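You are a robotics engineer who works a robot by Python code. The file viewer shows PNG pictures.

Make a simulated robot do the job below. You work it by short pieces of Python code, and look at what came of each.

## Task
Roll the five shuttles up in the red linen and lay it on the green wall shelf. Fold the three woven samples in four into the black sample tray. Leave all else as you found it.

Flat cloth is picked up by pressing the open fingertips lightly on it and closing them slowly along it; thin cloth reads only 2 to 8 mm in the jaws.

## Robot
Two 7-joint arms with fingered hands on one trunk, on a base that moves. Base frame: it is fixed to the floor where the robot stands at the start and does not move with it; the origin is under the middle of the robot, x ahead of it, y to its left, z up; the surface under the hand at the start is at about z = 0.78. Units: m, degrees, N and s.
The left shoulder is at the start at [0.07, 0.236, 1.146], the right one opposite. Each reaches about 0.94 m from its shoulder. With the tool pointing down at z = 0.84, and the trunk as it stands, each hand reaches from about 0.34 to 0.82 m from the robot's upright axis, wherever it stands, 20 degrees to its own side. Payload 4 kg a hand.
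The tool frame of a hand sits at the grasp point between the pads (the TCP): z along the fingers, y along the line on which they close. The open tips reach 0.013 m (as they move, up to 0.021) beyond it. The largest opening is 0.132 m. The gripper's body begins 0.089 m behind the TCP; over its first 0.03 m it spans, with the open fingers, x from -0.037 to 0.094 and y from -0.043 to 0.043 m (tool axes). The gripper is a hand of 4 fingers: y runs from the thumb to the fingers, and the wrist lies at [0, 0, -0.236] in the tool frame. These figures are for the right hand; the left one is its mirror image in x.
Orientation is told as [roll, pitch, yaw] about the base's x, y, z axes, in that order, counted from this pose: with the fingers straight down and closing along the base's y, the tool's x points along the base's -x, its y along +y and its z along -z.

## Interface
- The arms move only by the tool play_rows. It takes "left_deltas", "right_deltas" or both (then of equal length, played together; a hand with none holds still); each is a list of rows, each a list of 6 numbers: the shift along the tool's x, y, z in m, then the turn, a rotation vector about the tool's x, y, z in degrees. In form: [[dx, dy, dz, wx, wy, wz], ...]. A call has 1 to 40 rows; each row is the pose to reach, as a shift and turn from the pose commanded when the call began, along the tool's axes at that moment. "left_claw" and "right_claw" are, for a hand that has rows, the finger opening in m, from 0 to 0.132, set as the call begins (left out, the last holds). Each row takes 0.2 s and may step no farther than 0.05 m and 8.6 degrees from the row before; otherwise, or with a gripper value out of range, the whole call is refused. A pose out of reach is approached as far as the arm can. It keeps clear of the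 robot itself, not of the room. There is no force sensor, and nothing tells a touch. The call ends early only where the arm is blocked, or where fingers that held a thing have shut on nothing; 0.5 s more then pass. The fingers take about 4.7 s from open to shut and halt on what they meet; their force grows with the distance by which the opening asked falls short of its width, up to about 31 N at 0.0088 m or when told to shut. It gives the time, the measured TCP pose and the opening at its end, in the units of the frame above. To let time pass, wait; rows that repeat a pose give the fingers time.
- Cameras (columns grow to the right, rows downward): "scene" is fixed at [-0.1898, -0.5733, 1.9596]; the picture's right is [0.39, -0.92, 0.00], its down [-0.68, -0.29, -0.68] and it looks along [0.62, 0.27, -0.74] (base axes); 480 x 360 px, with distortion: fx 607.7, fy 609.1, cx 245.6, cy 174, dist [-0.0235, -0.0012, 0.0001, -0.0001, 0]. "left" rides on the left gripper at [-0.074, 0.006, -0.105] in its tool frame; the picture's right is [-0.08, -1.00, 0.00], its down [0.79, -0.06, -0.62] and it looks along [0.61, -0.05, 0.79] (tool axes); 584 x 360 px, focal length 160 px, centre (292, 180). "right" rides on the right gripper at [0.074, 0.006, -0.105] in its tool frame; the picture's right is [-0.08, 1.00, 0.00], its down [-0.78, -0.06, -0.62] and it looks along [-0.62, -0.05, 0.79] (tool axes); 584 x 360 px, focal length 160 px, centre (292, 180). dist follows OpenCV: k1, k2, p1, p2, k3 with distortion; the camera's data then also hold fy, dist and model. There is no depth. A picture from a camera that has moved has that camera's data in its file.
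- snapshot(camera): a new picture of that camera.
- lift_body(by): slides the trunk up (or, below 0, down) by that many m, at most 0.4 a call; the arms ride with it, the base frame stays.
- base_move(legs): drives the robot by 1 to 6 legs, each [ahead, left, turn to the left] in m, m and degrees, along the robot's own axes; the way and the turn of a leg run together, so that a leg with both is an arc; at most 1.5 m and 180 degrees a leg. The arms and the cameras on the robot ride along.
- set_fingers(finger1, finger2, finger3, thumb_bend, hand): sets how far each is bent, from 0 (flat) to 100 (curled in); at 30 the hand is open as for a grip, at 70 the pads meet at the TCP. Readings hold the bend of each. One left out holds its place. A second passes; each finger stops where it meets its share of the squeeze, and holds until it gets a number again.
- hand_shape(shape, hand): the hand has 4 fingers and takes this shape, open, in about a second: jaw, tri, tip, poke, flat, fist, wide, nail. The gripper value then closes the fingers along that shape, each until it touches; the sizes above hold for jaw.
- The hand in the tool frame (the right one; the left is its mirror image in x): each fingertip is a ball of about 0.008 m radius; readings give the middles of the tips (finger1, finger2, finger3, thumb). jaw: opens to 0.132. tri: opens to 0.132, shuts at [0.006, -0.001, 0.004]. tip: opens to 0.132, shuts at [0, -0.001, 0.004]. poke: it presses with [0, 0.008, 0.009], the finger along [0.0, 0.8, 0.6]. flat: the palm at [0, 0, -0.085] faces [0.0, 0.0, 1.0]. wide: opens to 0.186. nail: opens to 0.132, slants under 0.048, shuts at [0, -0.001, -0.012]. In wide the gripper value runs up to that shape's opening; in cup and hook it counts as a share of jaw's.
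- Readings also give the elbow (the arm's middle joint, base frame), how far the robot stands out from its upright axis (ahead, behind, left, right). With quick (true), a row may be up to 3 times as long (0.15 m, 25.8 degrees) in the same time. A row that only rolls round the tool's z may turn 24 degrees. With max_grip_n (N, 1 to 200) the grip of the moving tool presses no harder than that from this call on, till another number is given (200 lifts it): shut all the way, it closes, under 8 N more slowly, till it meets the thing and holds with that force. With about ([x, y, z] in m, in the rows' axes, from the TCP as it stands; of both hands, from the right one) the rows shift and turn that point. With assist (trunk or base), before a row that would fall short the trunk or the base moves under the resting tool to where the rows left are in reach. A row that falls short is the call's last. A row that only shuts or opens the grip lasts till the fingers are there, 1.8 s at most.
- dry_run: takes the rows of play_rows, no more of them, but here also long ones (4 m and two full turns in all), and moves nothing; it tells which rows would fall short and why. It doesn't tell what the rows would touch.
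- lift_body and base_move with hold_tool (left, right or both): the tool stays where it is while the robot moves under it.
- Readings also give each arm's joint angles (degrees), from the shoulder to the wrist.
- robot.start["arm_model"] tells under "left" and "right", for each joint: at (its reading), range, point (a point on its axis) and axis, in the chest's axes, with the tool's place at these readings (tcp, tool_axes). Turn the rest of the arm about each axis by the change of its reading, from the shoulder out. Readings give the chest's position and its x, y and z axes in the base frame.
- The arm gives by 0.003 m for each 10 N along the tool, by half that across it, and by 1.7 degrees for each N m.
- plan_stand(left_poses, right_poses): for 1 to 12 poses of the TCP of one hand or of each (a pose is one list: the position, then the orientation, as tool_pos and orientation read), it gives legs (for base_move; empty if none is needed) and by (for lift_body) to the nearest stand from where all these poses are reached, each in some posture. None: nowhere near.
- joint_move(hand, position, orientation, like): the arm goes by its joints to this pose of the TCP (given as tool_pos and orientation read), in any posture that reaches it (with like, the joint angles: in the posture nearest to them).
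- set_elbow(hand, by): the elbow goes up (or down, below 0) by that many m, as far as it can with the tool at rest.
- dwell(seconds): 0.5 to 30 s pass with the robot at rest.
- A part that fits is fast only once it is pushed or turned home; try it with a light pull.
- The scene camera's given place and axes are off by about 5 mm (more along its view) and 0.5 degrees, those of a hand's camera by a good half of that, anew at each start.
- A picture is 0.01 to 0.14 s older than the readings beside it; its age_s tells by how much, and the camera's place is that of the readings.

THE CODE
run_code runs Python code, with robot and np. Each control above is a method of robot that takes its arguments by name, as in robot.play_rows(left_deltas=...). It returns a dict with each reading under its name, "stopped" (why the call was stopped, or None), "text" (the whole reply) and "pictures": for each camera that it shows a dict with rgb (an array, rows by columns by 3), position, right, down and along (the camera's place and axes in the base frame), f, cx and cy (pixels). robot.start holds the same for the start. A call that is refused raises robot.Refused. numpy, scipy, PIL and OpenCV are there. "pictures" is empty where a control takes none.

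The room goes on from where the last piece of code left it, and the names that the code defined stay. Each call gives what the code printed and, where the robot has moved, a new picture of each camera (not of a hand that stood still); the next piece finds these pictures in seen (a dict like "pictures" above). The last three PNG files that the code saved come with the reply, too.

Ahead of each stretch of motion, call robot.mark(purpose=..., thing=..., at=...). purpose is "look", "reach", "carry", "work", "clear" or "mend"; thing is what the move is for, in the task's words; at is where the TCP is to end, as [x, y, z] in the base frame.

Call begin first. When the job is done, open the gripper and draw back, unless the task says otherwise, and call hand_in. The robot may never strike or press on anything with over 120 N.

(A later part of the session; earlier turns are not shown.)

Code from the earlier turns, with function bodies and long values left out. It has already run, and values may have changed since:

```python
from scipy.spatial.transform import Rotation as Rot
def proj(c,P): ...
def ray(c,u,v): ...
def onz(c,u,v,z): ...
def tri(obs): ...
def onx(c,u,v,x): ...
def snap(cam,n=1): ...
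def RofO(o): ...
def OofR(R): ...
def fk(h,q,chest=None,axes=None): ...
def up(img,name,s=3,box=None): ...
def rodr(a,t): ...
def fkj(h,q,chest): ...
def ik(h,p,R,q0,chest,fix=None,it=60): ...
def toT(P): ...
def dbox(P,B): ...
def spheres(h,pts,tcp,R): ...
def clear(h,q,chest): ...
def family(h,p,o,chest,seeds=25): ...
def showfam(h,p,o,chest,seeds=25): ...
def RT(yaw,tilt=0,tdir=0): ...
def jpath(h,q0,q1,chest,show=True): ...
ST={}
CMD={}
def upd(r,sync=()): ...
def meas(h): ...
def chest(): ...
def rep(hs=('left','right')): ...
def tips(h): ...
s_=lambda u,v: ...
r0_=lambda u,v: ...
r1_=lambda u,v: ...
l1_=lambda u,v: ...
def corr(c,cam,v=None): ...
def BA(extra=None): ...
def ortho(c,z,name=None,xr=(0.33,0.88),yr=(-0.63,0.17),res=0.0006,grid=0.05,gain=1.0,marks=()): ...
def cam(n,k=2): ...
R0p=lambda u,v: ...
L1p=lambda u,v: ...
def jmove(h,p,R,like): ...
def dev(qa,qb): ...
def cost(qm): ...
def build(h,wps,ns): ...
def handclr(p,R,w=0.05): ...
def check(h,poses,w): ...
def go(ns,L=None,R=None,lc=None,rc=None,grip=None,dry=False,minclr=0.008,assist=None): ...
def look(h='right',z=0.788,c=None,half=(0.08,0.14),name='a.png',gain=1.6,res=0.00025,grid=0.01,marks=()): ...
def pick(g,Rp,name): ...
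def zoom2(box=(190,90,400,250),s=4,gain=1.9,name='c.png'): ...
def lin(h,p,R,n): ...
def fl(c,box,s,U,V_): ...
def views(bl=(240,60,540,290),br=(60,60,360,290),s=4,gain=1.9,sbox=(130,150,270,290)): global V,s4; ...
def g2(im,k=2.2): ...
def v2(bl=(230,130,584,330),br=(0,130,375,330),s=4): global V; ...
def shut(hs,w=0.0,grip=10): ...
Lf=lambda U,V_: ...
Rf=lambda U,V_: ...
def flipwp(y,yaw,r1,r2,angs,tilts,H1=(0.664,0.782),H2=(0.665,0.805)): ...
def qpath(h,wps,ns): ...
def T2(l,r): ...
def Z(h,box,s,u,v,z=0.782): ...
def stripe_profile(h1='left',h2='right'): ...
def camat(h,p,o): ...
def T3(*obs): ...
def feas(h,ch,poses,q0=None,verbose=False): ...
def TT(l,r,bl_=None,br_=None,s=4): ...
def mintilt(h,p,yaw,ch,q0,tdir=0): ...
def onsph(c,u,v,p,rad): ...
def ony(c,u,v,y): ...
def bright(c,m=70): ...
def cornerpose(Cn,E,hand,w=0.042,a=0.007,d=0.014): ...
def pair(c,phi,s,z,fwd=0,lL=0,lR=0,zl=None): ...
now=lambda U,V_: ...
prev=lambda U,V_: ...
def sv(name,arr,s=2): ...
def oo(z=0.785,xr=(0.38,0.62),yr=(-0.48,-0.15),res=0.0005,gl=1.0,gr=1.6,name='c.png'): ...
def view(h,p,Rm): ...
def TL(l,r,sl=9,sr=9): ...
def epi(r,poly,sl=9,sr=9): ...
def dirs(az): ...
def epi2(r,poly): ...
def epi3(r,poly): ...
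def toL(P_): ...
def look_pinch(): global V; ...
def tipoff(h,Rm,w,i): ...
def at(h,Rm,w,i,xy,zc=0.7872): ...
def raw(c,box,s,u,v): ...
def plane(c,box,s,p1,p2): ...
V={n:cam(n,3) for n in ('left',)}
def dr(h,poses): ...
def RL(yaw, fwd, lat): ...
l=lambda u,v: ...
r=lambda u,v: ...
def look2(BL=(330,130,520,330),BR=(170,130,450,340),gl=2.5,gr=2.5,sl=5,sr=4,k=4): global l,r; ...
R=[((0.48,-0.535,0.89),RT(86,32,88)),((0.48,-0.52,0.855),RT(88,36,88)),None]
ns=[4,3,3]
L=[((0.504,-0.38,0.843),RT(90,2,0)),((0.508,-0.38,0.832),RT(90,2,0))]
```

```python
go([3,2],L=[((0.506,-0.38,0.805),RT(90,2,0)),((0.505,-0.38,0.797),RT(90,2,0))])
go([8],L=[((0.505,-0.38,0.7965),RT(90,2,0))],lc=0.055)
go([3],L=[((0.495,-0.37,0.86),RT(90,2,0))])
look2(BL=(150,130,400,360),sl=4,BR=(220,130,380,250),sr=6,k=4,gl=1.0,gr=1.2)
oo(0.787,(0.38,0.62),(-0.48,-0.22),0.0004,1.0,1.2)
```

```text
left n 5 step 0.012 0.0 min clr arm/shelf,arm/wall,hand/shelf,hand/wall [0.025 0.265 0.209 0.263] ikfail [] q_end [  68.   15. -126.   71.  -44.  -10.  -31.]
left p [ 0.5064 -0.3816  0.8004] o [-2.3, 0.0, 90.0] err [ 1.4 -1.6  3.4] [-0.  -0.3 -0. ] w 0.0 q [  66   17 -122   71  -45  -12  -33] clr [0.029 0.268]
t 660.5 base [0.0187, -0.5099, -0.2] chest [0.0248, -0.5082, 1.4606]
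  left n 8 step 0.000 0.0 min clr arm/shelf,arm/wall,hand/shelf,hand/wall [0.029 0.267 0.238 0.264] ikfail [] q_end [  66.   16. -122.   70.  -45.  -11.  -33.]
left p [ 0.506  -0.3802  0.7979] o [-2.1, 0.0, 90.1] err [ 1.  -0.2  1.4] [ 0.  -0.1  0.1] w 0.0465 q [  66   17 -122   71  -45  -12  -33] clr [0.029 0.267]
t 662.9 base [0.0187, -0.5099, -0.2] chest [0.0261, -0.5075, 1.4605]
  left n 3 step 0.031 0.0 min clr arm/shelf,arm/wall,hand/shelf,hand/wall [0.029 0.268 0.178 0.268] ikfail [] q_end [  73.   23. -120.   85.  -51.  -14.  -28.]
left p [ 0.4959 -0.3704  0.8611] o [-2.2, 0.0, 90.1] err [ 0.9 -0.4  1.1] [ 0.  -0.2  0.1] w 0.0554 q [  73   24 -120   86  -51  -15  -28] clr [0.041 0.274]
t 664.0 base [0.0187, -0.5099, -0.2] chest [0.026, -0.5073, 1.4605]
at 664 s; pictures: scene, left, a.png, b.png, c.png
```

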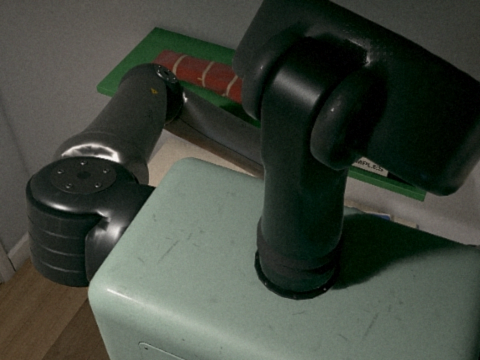

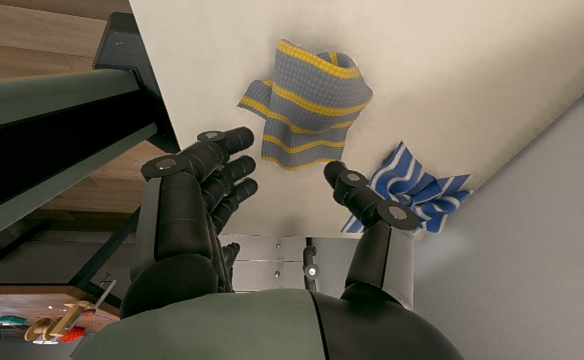

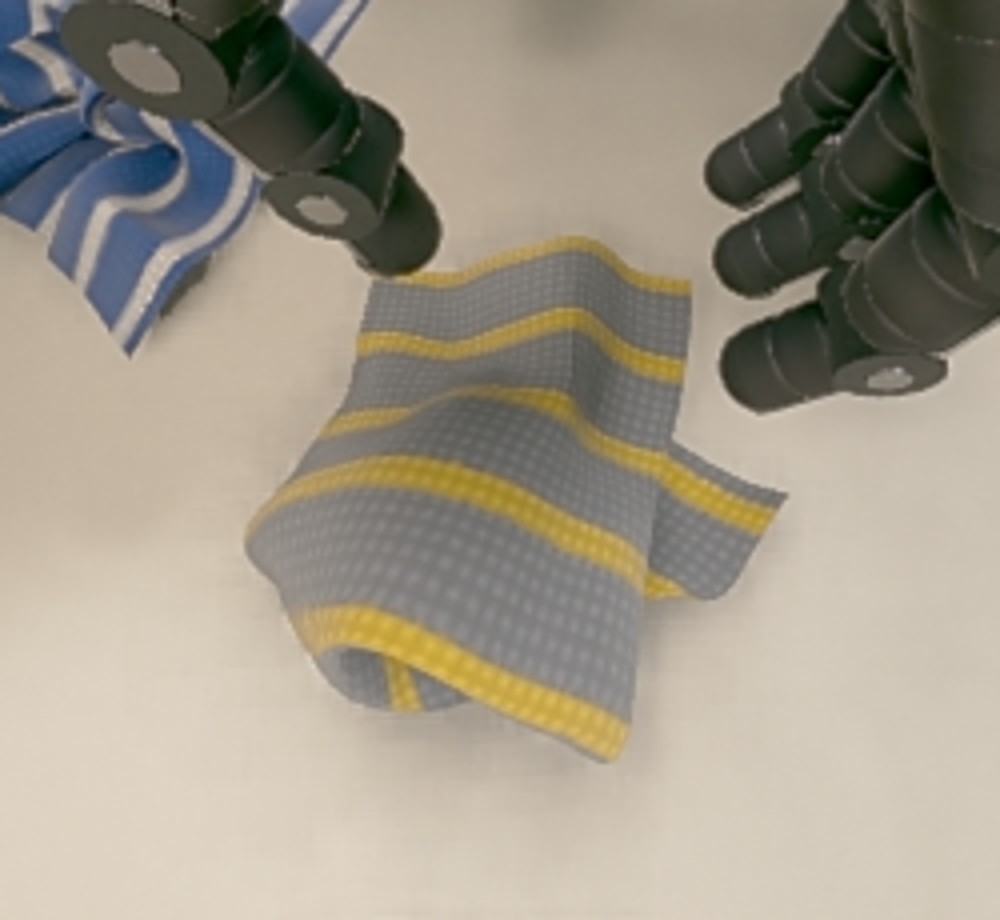

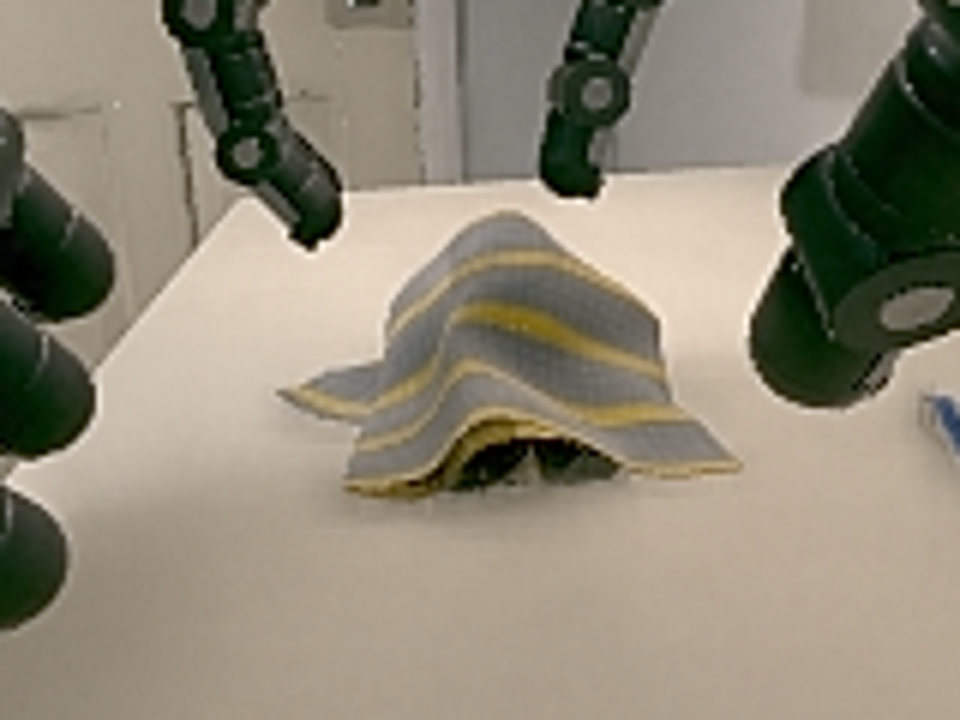

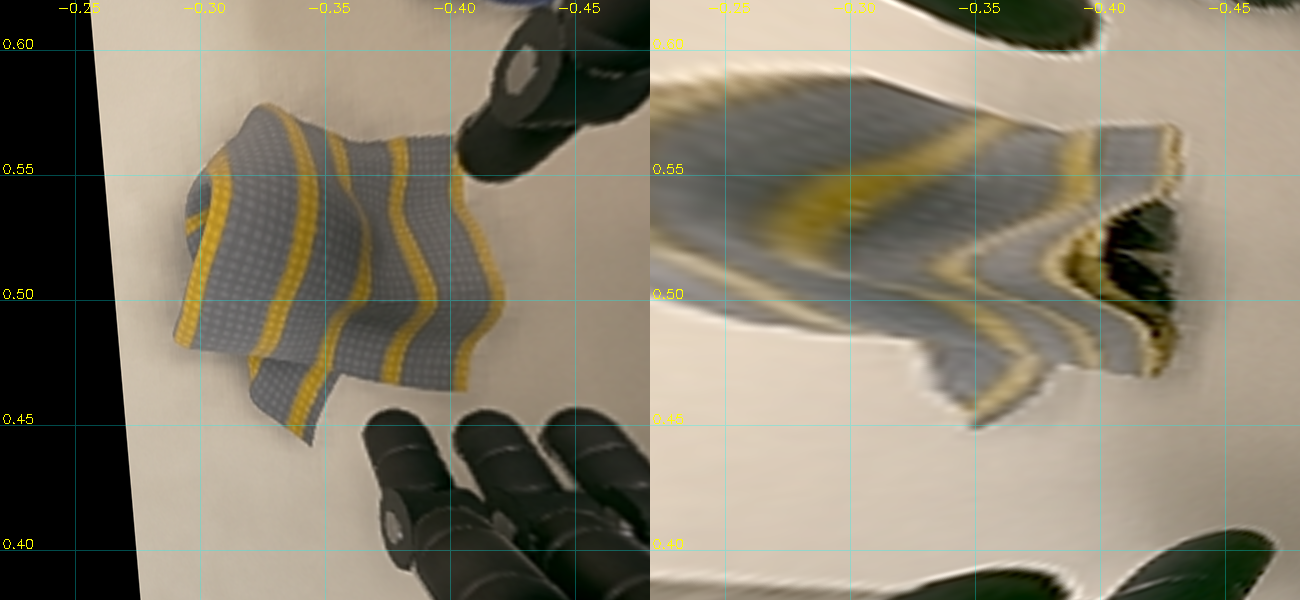

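```python
print('far right corner',T3(l(372,281),r(742,465)),'near right',T3(l(692,282),r(345,488)),'stray',T3(l(788,494),r(277,393)),'arch',T3(l(578,237),r(505,412)),'farleft',T3(l(246,540),r(660,320)))
for chz in (1.46,1.39,1.325):
    ch=chest(); ch[2]=chz
    for t in (0,4,8):
        print(chz,t,'L',feas('left',ch,[((0.52,-0.37,0.85),RT(140,t,0)),((0.556,-0.372,0.7915),RT(180,t,0))]),'R',feas('right',ch,[((0.52,-0.42,0.85),RT(40,t,0)),((0.556,-0.372,0.7915),RT(0,t,0))]))
```

```text
far right corner (array([ 0.5754, -0.4089,  0.7753]), array([0.0037, 0.0037])) near right (array([ 0.4658, -0.4093,  0.7814]), array([0.0033, 0.0033])) stray (array([ 0.4447, -0.3446,  0.7856]), array([0.0035, 0.0035])) arch (array([ 0.5058, -0.4136,  0.8001]), array([0.0062, 0.0062])) farleft (array([ 0.5803, -0.3244,  0.7911]), array([0.0039, 0.0039]))
1.46 0 L ['ok 0.003 q4 73 q6 -14', 'ok -0.019 q4 48 q6 -13'] R ['ok 0.008 q4 38 q6 -7', 'NO 0.041 q4 17 q6 -61']
1.46 4 L ['ok 0.018 q4 78 q6 -19', 'ok -0.006 q4 55 q6 -18'] R ['ok 0.020 q4 45 q6 -15', 'NO 0.045 q4 16 q6 -57']
1.46 8 L ['ok 0.033 q4 82 q6 -25', 'ok 0.010 q4 60 q6 -23'] R ['ok 0.031 q4 51 q6 -22', 'NO 0.067 q4 23 q6 -58']
1.39 0 L ['ok 0.003 q4 85 q6 -13', 'ok -0.020 q4 65 q6 -14'] R ['ok 0.007 q4 55 q6 -8', 'NO 0.044 q4 28 q6 -70']
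1.39 4 L ['ok 0.017 q4 89 q6 -18', 'ok -0.009 q4 70 q6 -19'] R ['ok 0.019 q4 60 q6 -14', 'ok 0.017 q4 19 q6 -53']
1.39 8 L ['ok 0.031 q4 92 q6 -24', 'ok 0.006 q4 75 q6 -24'] R ['ok 0.030 q4 64 q6 -21', 'ok 0.008 q4 22 q6 -34']
1.325 0 L ['ok 0.006 q4 93 q6 -10', 'ok -0.021 q4 76 q6 -12'] R ['ok 0.009 q4 65 q6 -5', 'ok 0.001 q4 21 q6 -52']
1.325 4 L ['ok 0.020 q4 97 q6 -15', 'ok -0.010 q4 81 q6 -17'] R ['ok 0.022 q4 70 q6 -11', 'ok -0.006 q4 32 q6 -10']
1.325 8 L ['ok 0.034 q4 100 q6 -21', 'ok 0.004 q4 85 q6 -22'] R ['ok 0.035 q4 73 q6 -17', 'ok 0.005 q4 41 q6 -18']
at 664 s; pictures: none, as the robot has not moved
```

```python
P0=np.array([0.502,-0.374,0.7965])
Ls=[((0.502,-0.374,0.82),RT(90,1,0)),(P0,RT(90,1,0)),((0.488,-0.43,0.7965),RT(62,1,0)),((0.484,-0.49,0.7965),RT(28,1,0)),((0.488,-0.535,0.7965),RT(4,1,0)),((0.49,-0.565,0.7965),RT(0,1,0))]
Rs=[((0.48,-0.56,0.89),RT(76,38,88)),((0.482,-0.61,0.92),RT(62,41,88)),((0.488,-0.67,0.95),RT(40,46,87)),((0.495,-0.71,0.96),RT(22,50,86)),((0.495,-0.72,0.96),RT(18,50,86)),None]
ns=[3,3,5,5,4,3]
print(go(ns,L=Ls,R=Rs,lc=0.03,rc=0.066,dry=True))
```

```text
left n 23 step 0.018 7.4 min clr arm/shelf,arm/wall,hand/shelf,hand/wall [0.025 0.222 0.185 0.266] ikfail [] q_end [  69.  -18. -144.   52.  -40.    9.  -96.]
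  right n 23 step 0.022 5.1 min clr arm/shelf,arm/wall,hand/shelf,hand/wall [0.09  0.267 0.14  0.25 ] ikfail [] q_end [  66.   60. -110.   89.  -21.   31.   15.]
True
at 664 s; pictures: scene
```

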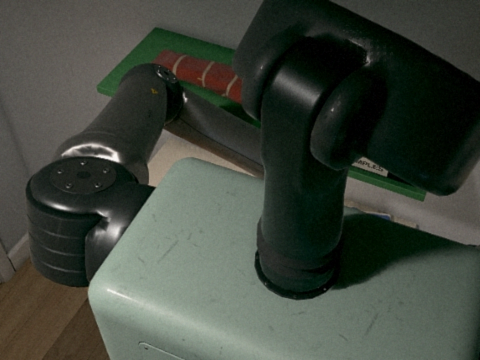

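```python
zp=0.795
Ls=[((0.502,-0.374,0.82),RT(90,1,0)),((0.502,-0.374,zp),RT(90,1,0)),((0.488,-0.425,zp),RT(62,1,0)),((0.484,-0.48,zp),RT(28,1,0)),((0.488,-0.525,zp),RT(2,1,0))]
Rs=[((0.48,-0.56,0.89),RT(76,38,88)),((0.482,-0.61,0.92),RT(62,41,88)),((0.488,-0.66,0.945),RT(44,45,87)),((0.495,-0.69,0.96),RT(28,48,86)),((0.495,-0.70,0.96),RT(18,50,86))]
robot.mark(purpose='mend',thing='gray woven sample',at=[0.488,-0.525,zp])
go([3,4,5,5,4],L=Ls,R=Rs,lc=0.03,rc=0.066)
look2(BL=(100,100,480,360),sl=3,BR=(130,170,400,360),sr=4,k=4,gl=1.0,gr=1.2)
oo(0.785,(0.38,0.62),(-0.68,-0.42),0.0004,1.0,1.2)
```

```text
left n 21 step 0.018 8.5 min clr arm/shelf,arm/wall,hand/shelf,hand/wall [0.025 0.226 0.186 0.266] ikfail [] q_end [  71.  -11. -144.   60.  -38.    5.  -95.]
  right n 21 step 0.022 5.0 min clr arm/shelf,arm/wall,hand/shelf,hand/wall [0.09  0.267 0.133 0.248] ikfail [] q_end [  65.   59. -109.   90.  -21.   29.   16.]
left p [ 0.4889 -0.526   0.7961] o [0.3, -1.0, 1.8] err [ 0.9 -1.   1.1] [ 0.3  0.  -0.2] w 0.0259 q [  63   -5 -123   56  -51   -8 -112] clr [0.038 0.225]
right p [ 0.4949 -0.7003  0.9625] o [47.6, -16.8, 10.5] err [-0.1 -0.3  2.5] [-0.2 -0.2 -0.1] w 0.0652 q [  66   59 -109   91  -21   28   16] clr [0.163 0.268]
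t 669.1 base [0.0187, -0.5099, -0.2] chest [0.0252, -0.5097, 1.4602]
at 669 s; pictures: scene, right, left, a.png, b.png, c.png
```

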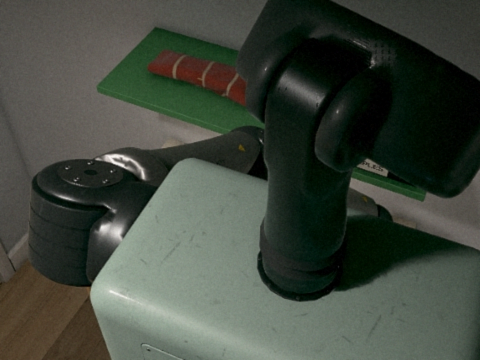

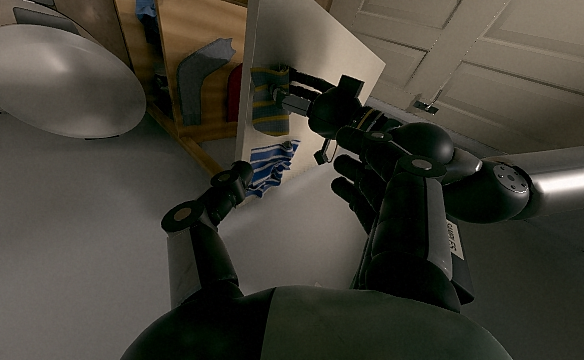

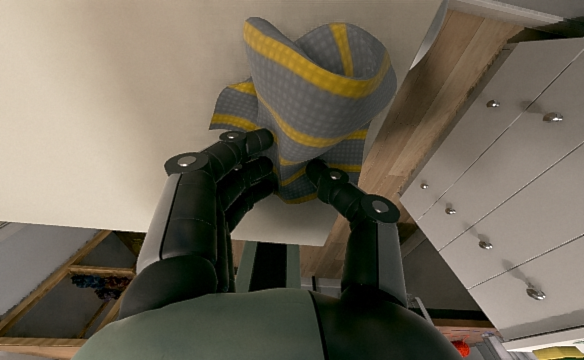

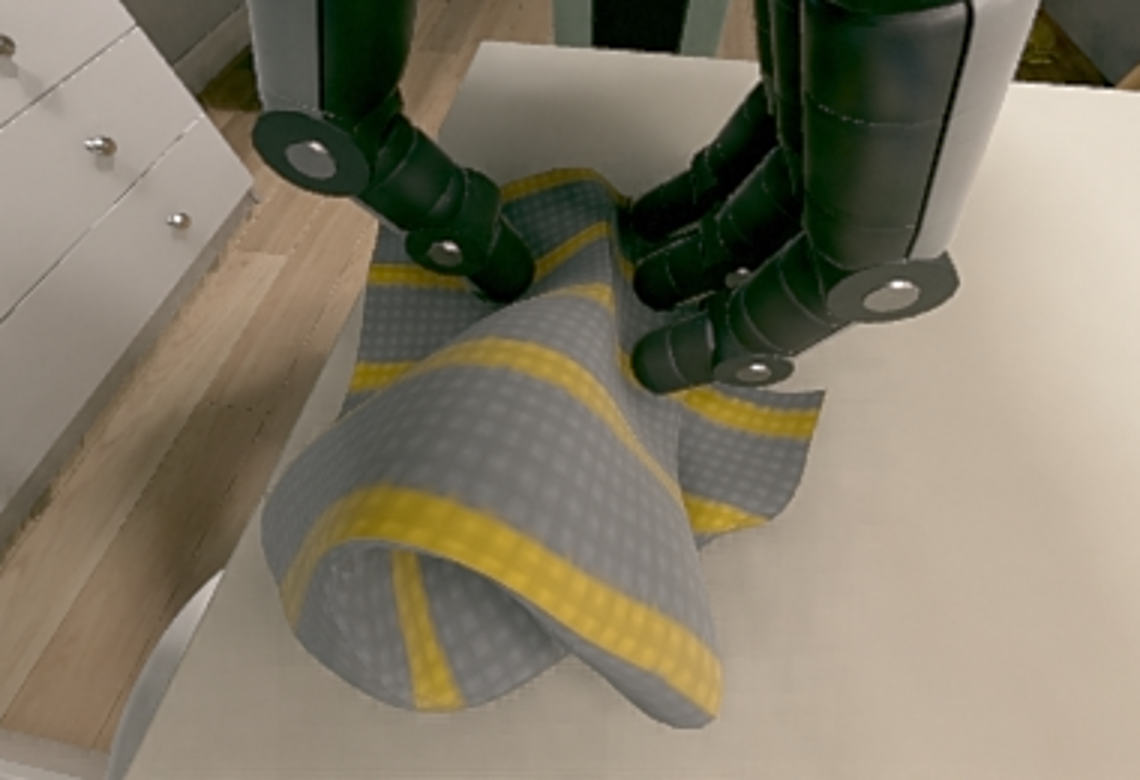

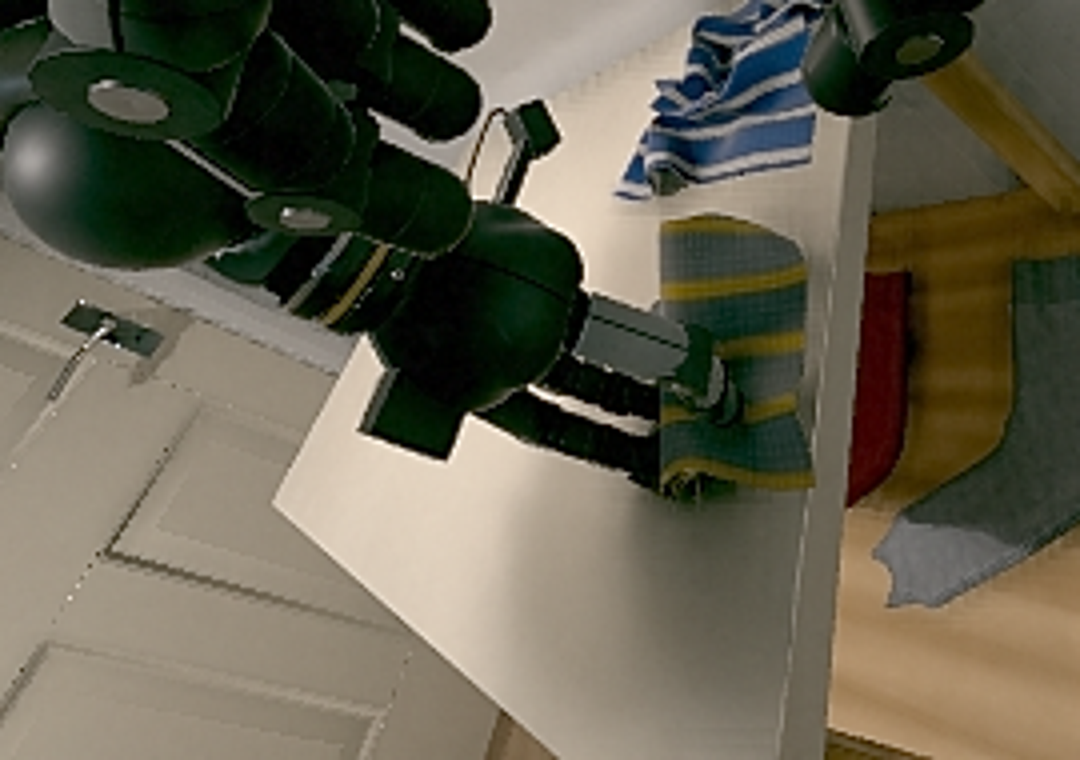

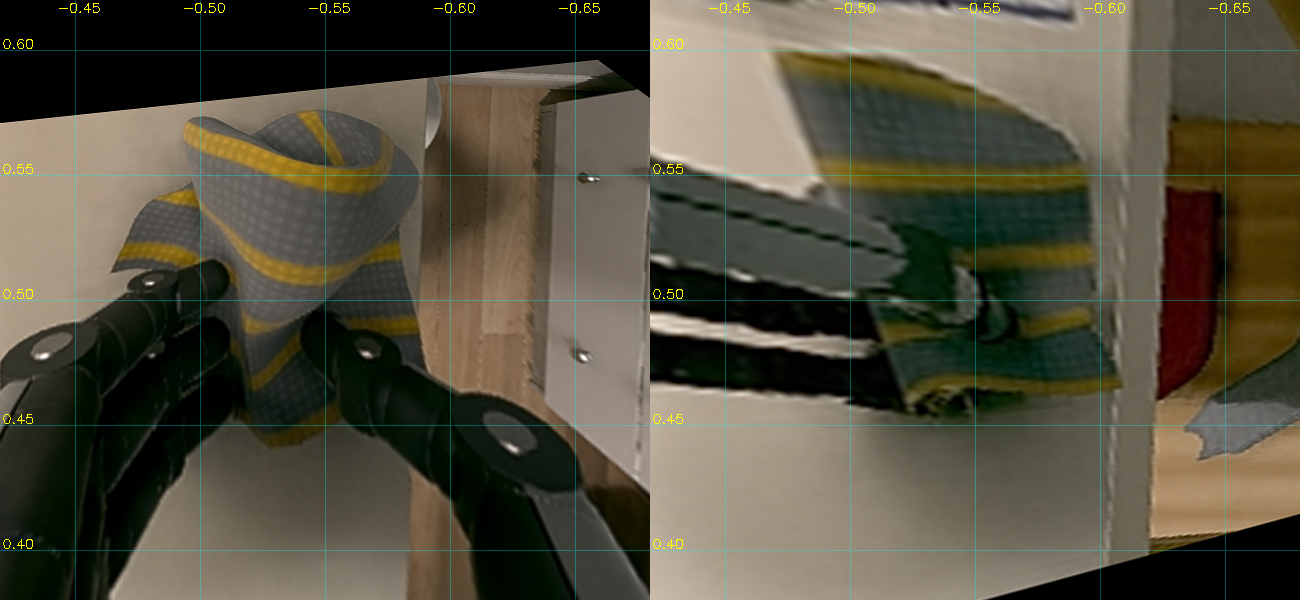

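```python
Ls=[((0.486,-0.50,zp),RT(50,1,0)),((0.482,-0.475,zp),RT(100,1,0)),((0.479,-0.455,zp),RT(150,1,0)),((0.477,-0.44,zp),RT(195,1,0))]
Rs=[((0.49,-0.69,0.955),RT(30,42,86)),((0.485,-0.67,0.94),RT(45,32,86)),((0.48,-0.65,0.92),RT(60,24,86)),((0.475,-0.625,0.90),RT(72,18,88))]
# rotation beyond 180 deg: play in two calls
ns=[7,7]
ok1=go(ns,L=Ls[:2],R=Rs[:2],dry=True)
print(feas('left',chest(),Ls),feas('right',chest(),Rs))
```

```text
left n 14 step 0.005 9.5 min clr arm/shelf,arm/wall,hand/shelf,hand/wall [0.031 0.226 0.241 0.269] ikfail [] q_end [ 51.   9. -94.  61. -60. -29. -35.]
  right n 14 step 0.005 3.4 min clr arm/shelf,arm/wall,hand/shelf,hand/wall [0.133 0.267 0.139 0.258] ikfail [] q_end [  74.   51. -116.   99.  -30.    6.   -2.]
['ok 0.032 q4 57 q6 -18', 'ok 0.032 q4 60 q6 -29', 'ok 0.037 q4 62 q6 -39', 'ok 0.046 q4 64 q6 -48'] ['ok 0.153 q4 94 q6 18', 'ok 0.133 q4 98 q6 6', 'ok 0.112 q4 98 q6 -1', 'ok 0.087 q4 96 q6 -5']
at 669 s; pictures: scene
```

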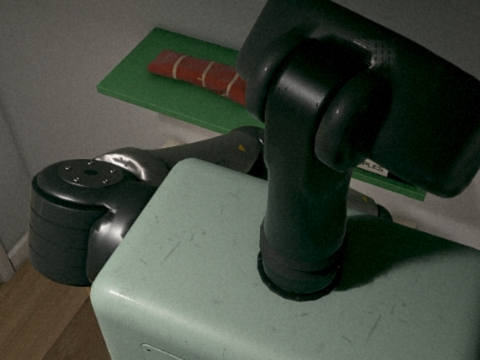

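```python
def gop(L=None,R=None,lc=None,rc=None,grip=None,dry=False,minclr=0.008):
    kw={}; okk=True; P={}
    for h,poses,c in (('left',L,lc),('right',R,rc)):
        if poses is None: continue
        p0,Rs_=CMD[h]; poses=[(np.array(p,float),Rm) for p,Rm in poses]; P[h]=poses
        kw[h+'_deltas']=np.round([list((p-p0)@Rs_)+list(np.degrees(Rot.from_matrix(Rs_.T@Rm).as_rotvec())) for p,Rm in poses],5).tolist()
        if c is not None: kw[h+'_claw']=float(c)
        cs,ms,ma=check(h,poses,max(c or 0,ST[h+'_gripper_width']))
        if cs[0]<minclr or cs[1]<min(minclr,0.005) or ms>0.05 or ma>8.6: okk=False
    d=robot.dry_run(**{k:v for k,v in kw.items() if 'deltas' in k})
    if 'every row is in reach' not in d['text']: print('DRY:',d['text']); okk=False
    if dry: return okk
    if not okk: raise RuntimeError('plan not ok, nothing moved')
    if grip is not None: kw['max_grip_n']=grip
    r_=upd(robot.play_rows(**kw))
    for h in P: CMD[h]=(P[h][-1][0].copy(),P[h][-1][1].copy())
    rep(list(P))
    if r_.get('stopped'): print(r_['text'][:400]); raise RuntimeError('stopped')
N=25
w_=np.ones(N); w_[0]=w_[-1]=0.5; s=np.cumsum(w_)/w_.sum()
Lp=[(np.array([0.488,-0.525,zp])+si*np.array([-0.011,0.085,0]),RT(2+193*si,1,0)) for si in s]
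Lp+=[((0.477,-0.438,0.805),RT(195,1,0)),((0.476,-0.425,0.83),RT(192,1,0)),((0.473,-0.40,0.855),RT(186,1,0)),((0.47,-0.385,0.87),RT(180,1,0))]
_,Rp=build('right',[((0.485,-0.665,0.94),RT(30,30,86)),((0.475,-0.62,0.91),RT(36,16,86)),((0.465,-0.57,0.875),RT(40,6,86))],[12,12,5])
if gop(L=Lp,R=Rp,dry=True):
    robot.mark(purpose='mend',thing='gray woven sample',at=[0.477,-0.44,zp])
    gop(L=Lp,R=Rp,rc=0.042)
    look2(BL=(160,130,460,360),sl=3.5,BR=(130,130,400,360),sr=4,k=4,gl=1.0,gr=1.2)
    oo(0.785,(0.36,0.60),(-0.57,-0.31),0.0004,1.0,1.2)
```

```text
left n 29 step 0.035 8.0 min clr arm/shelf,arm/wall,hand/shelf,hand/wall [0.03  0.227 0.179 0.269] ikfail [] q_end [ 37.  25. -61.  83. -82. -46.  42.]
  right n 29 step 0.017 2.8 min clr arm/shelf,arm/wall,hand/shelf,hand/wall [0.054 0.267 0.126 0.26 ] ikfail [] q_end [  72.   19. -117.   89.  -51.  -14.   27.]
DRY: left hand would fall short: row 23, 24, 25, 26, 27, 28, 29 (row 23: joint 3, 7 at its end (1 is at the shoulder); short by 0.002 m and 102.0 degrees; another posture of the arm reaches the last pose; with assist the robot looks for a place from which the rows are in reach)
left fingertips at the last pose, as now bent (base frame): [[0.447, -0.406, 0.865], [0.47, -0.406, 0.866], [0.493, -0.405, 0.866], [0.47, -0.363, 0.867]]
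right fingertips at the last pose, as now bent (base frame): [[0.422, -0.553, 0.873], [0.44, -0.539, 0.875], [0.457, -0.524, 0.876], [0.493, -0.602, 0.87]]
at 669 s; pictures: scene
```

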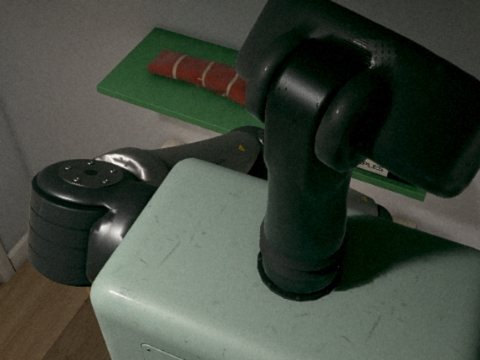

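```python
def gop(L=None,R=None,lc=None,rc=None,grip=None,dry=False,minclr=0.008):
    kw={}; okk=True; P={}
    for h,poses,c in (('left',L,lc),('right',R,rc)):
        if poses is None: continue
        p0,Rs_=CMD[h]; poses=[(np.array(p,float),Rm) for p,Rm in poses]; P[h]=poses
        rows=[]; pv=np.zeros(3)
        for p,Rm in poses:
            v=np.degrees(Rot.from_matrix(Rs_.T@Rm).as_rotvec()); n=np.linalg.norm(v)
            if n>90:
                v2=v*(1-360/n)
                if np.linalg.norm(v2-pv)<np.linalg.norm(v-pv): v=v2
            pv=v; rows.append(list((p-p0)@Rs_)+list(v))
        kw[h+'_deltas']=np.round(rows,5).tolist()
        if c is not None: kw[h+'_claw']=float(c)
        cs,ms,ma=check(h,poses,max(c or 0,ST[h+'_gripper_width']))
        if cs[0]<minclr or cs[1]<min(minclr,0.005) or ms>0.05 or ma>8.6: okk=False
    d=robot.dry_run(**{k:v for k,v in kw.items() if 'deltas' in k})
    if 'every row is in reach' not in d['text']: print('DRY:',d['text']); okk=False
    if dry: return okk
    if not okk: raise RuntimeError('plan not ok, nothing moved')
    if grip is not None: kw['max_grip_n']=grip
    r_=upd(robot.play_rows(**kw))
    for h in P: CMD[h]=(P[h][-1][0].copy(),P[h][-1][1].copy())
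    rep(list(P))
    if r_.get('stopped'): print(r_['text'][:400]); raise RuntimeError('stopped')
if gop(L=Lp,R=Rp,dry=True):
    robot.mark(purpose='mend',thing='gray woven sample',at=[0.477,-0.44,zp])
    gop(L=Lp,R=Rp,rc=0.042)
    look2(BL=(160,130,460,360),sl=3.5,BR=(130,130,400,360),sr=4,k=4,gl=1.0,gr=1.2)
    oo(0.785,(0.36,0.60),(-0.57,-0.31),0.0004,1.0,1.2)
```

```text
left n 29 step 0.035 8.0 min clr arm/shelf,arm/wall,hand/shelf,hand/wall [0.03  0.227 0.179 0.269] ikfail [] q_end [ 37.  25. -61.  83. -82. -46.  42.]
  right n 29 step 0.017 2.8 min clr arm/shelf,arm/wall,hand/shelf,hand/wall [0.054 0.267 0.126 0.26 ] ikfail [] q_end [  72.   19. -117.   89.  -51.  -14.   27.]
  left n 29 step 0.035 8.0 min clr arm/shelf,arm/wall,hand/shelf,hand/wall [0.03  0.227 0.179 0.269] ikfail [] q_end [ 37.  25. -61.  83. -82. -46.  42.]
  right n 29 step 0.017 2.8 min clr arm/shelf,arm/wall,hand/shelf,hand/wall [0.054 0.267 0.126 0.26 ] ikfail [] q_end [  72.   19. -117.   89.  -51.  -14.   27.]
left p [ 0.4712 -0.385   0.8705] o [-0.3, 1.3, -179.9] err [1.2 0.  0.5] [ 0.3 -0.3  0.1] w 0.0296 q [ 40  26 -67  85 -80 -44  45] clr [0.038 0.274]
right p [ 0.4661 -0.5702  0.8771] o [4.1, -4.1, 39.5] err [ 1.1 -0.2  2.1] [-0.2 -0.1 -0.4] w 0.0435 q [  73   19 -117   90  -51  -15   28] clr [0.055 0.285]
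t 676.0 base [0.0187, -0.5099, -0.2] chest [0.0257, -0.5072, 1.4597]
at 676 s; pictures: scene, right, left, a.png, b.png, c.png
```

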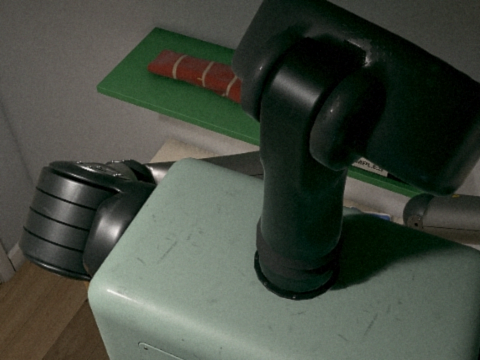

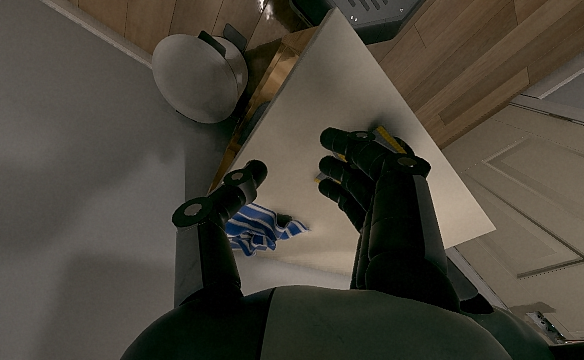

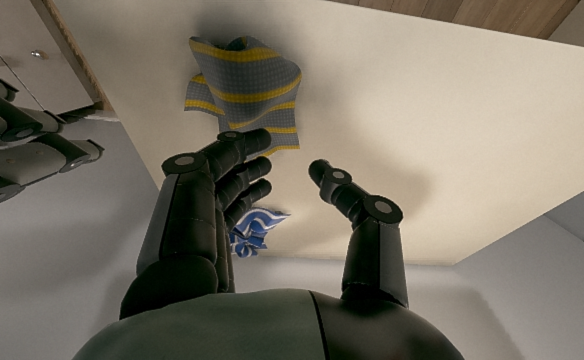

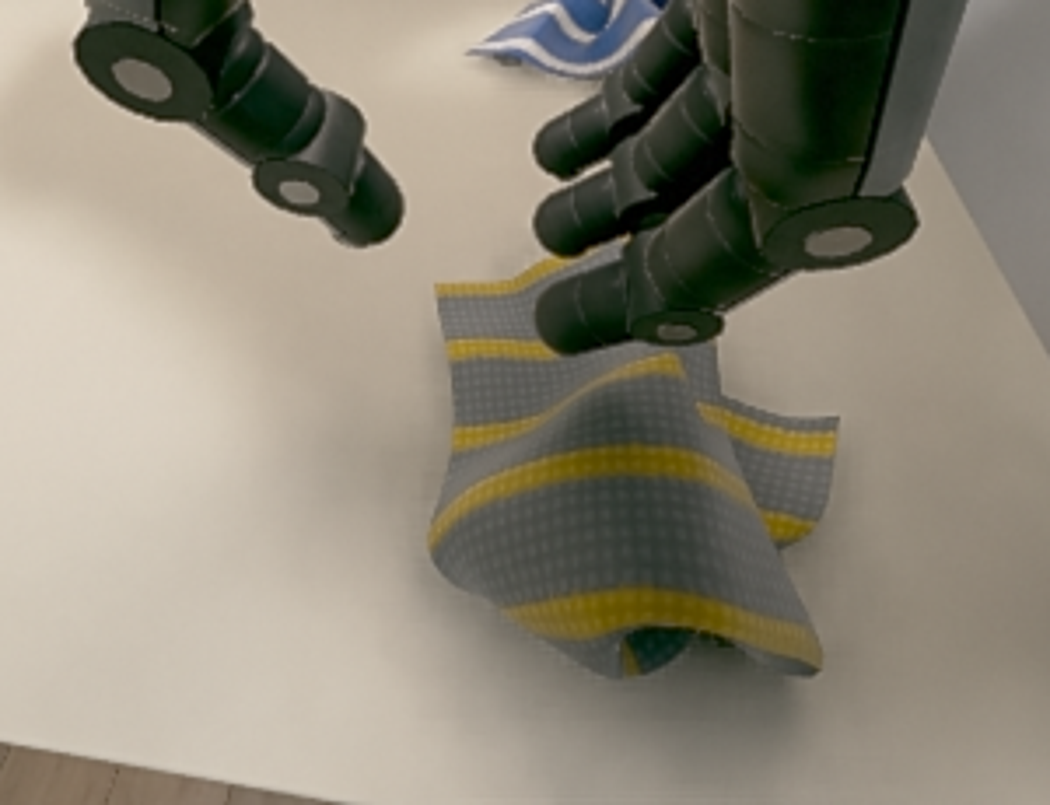

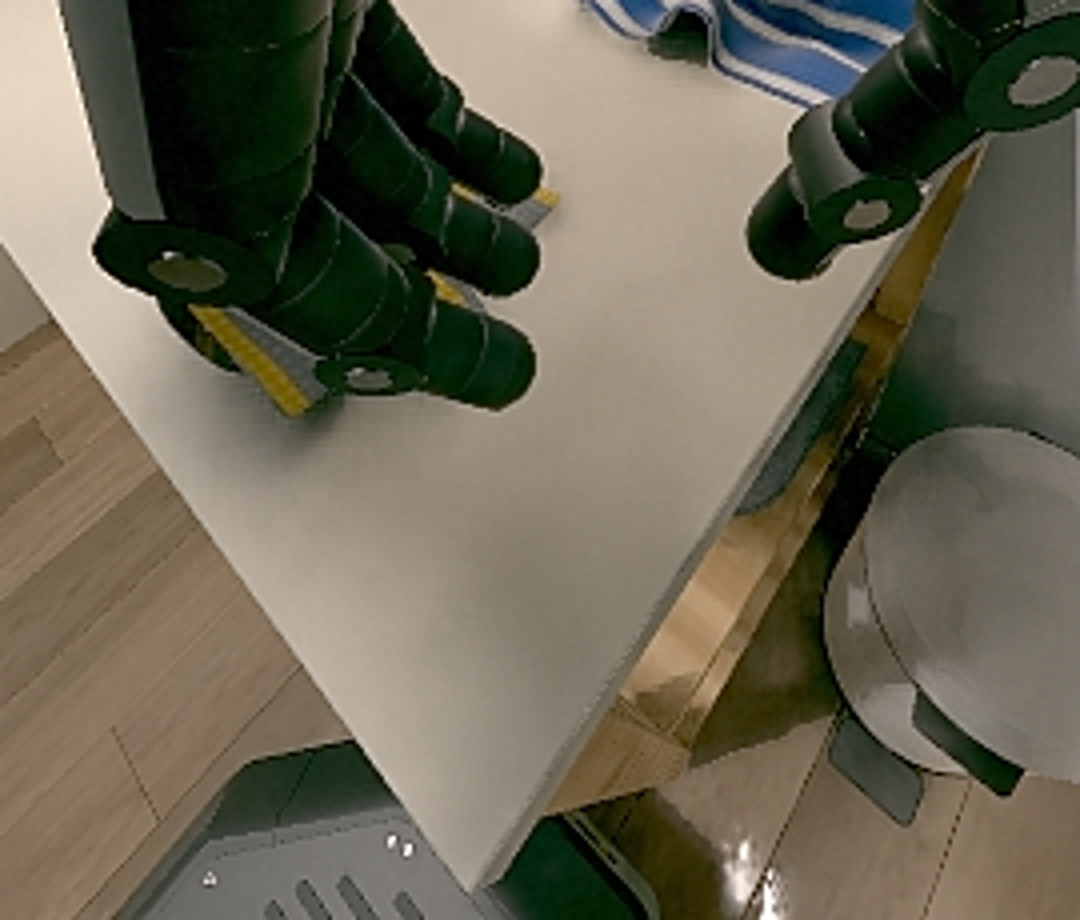

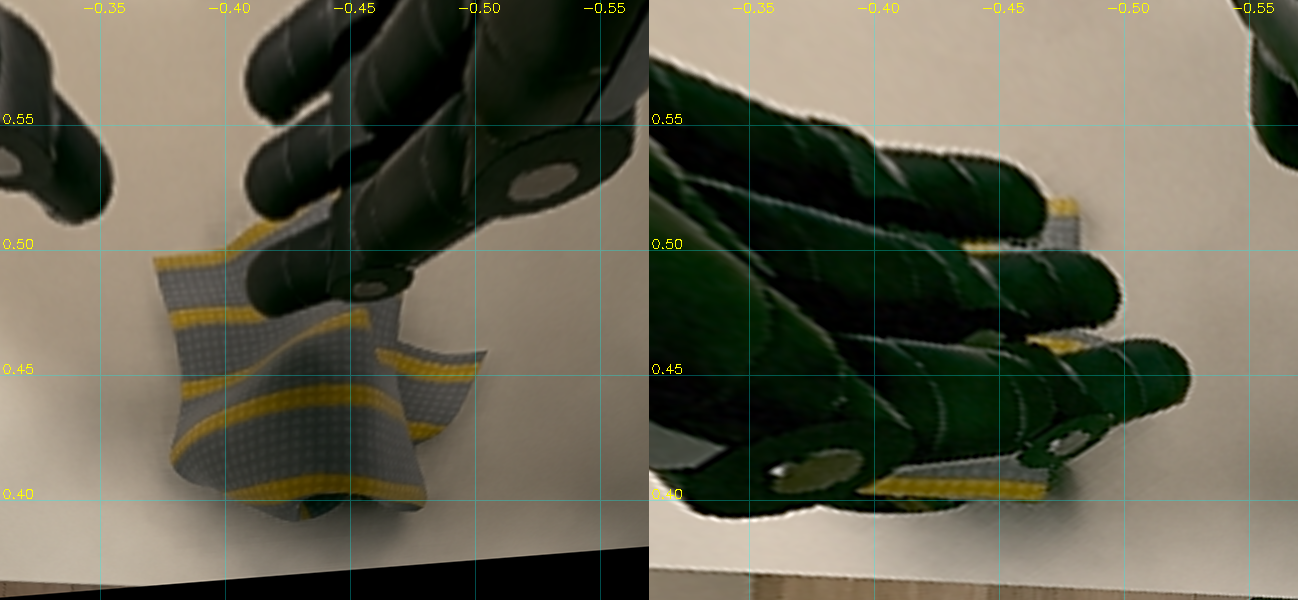

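```python
RLp=RT(180,12,0); RRp=RT(0,12,0); wl=0.03; wr=0.042
a0=np.array([0.484,-0.386]); b0=np.array([0.448,-0.489]); a1=np.array([0.455,-0.332]); b1=np.array([0.443,-0.535])
zc=0.7868
L=[(at('left',RLp,wl,0,a0,0.82),RLp),(at('left',RLp,wl,0,a0,zc),RLp),None,(at('left',RT(186,12,0),wl,0,(0.474,-0.355),zc),RT(186,12,0)),(at('left',RT(190,12,0),wl,0,a1,zc),RT(190,12,0))]
R=[(at('right',RT(4,12,0),wr,0,b0+[0,-0.004],0.82),RT(4,12,0)),(at('right',RRp,wr,0,b0,zc),RRp),None,(at('right',RT(-5,12,0),wr,0,(0.448,-0.515),zc),RT(-5,12,0)),(at('right',RT(-10,12,0),wr,0,b1,zc),RT(-10,12,0))]
ns=[6,3,1,4,4]
if go(ns,L=L,R=R,dry=True):
    robot.mark(purpose='work',thing='gray woven sample',at=list(L[-1][0].round(3)))
    go(ns,L=L,R=R)
    look2(BL=(200,130,520,360),sl=3.5,BR=(70,130,390,360),sr=3.5,k=4,gl=1.0,gr=1.2)
    oo(0.785,(0.36,0.60),(-0.57,-0.29),0.0004,1.0,1.2)
```

```text
left n 18 step 0.014 2.6 min clr arm/shelf,arm/wall,hand/shelf,hand/wall [0.037 0.274 0.18  0.273] ikfail [] q_end [ 31.  39. -72.  86. -45. -45.  28.]
  right n 18 step 0.015 8.8 min clr arm/shelf,arm/wall,hand/shelf,hand/wall [0.057 0.288 0.17  0.289] ikfail [] q_end [  57.   16. -112.   81.  -46.  -37.   68.]
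at 676 s; pictures: scene
```

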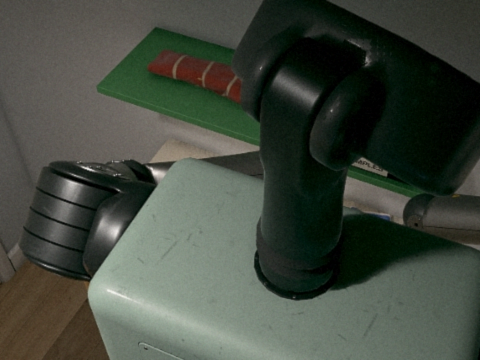

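```python
ns=[7,3,1,4,4]
robot.mark(purpose='work',thing='gray woven sample',at=[float(v) for v in L[-1][0].round(3)])
go(ns,L=L,R=R)
look2(BL=(200,130,520,360),sl=3.5,BR=(70,130,390,360),sr=3.5,k=4,gl=1.0,gr=1.2)
oo(0.785,(0.36,0.60),(-0.57,-0.29),0.0004,1.0,1.2)
```

```text
left n 19 step 0.014 2.3 min clr arm/shelf,arm/wall,hand/shelf,hand/wall [0.036 0.273 0.18  0.273] ikfail [] q_end [ 31.  39. -72.  86. -45. -45.  29.]
  right n 19 step 0.014 7.5 min clr arm/shelf,arm/wall,hand/shelf,hand/wall [0.056 0.287 0.17  0.288] ikfail [] q_end [  57.   16. -112.   81.  -46.  -37.   68.]
left p [ 0.4738 -0.3067  0.7982] o [2.3, 11.7, -169.7] err [ 1.6 -1.3  2.6] [-0.2  0.1  0. ] w 0.0296 q [ 32  39 -73  87 -44 -44  30] clr [0.114 0.32 ]
right p [ 0.4604 -0.5667  0.7986] o [2.4, -11.8, -10.4] err [1.2 0.9 3.2] [ 0.3 -0.  -0.1] w 0.0431 q [  57   16 -112   81  -46  -37   68] clr [0.092 0.323]
t 680.2 base [0.0187, -0.5099, -0.2] chest [0.024, -0.5064, 1.4604]
at 680 s; pictures: scene, right, left, a.png, b.png, c.png
```

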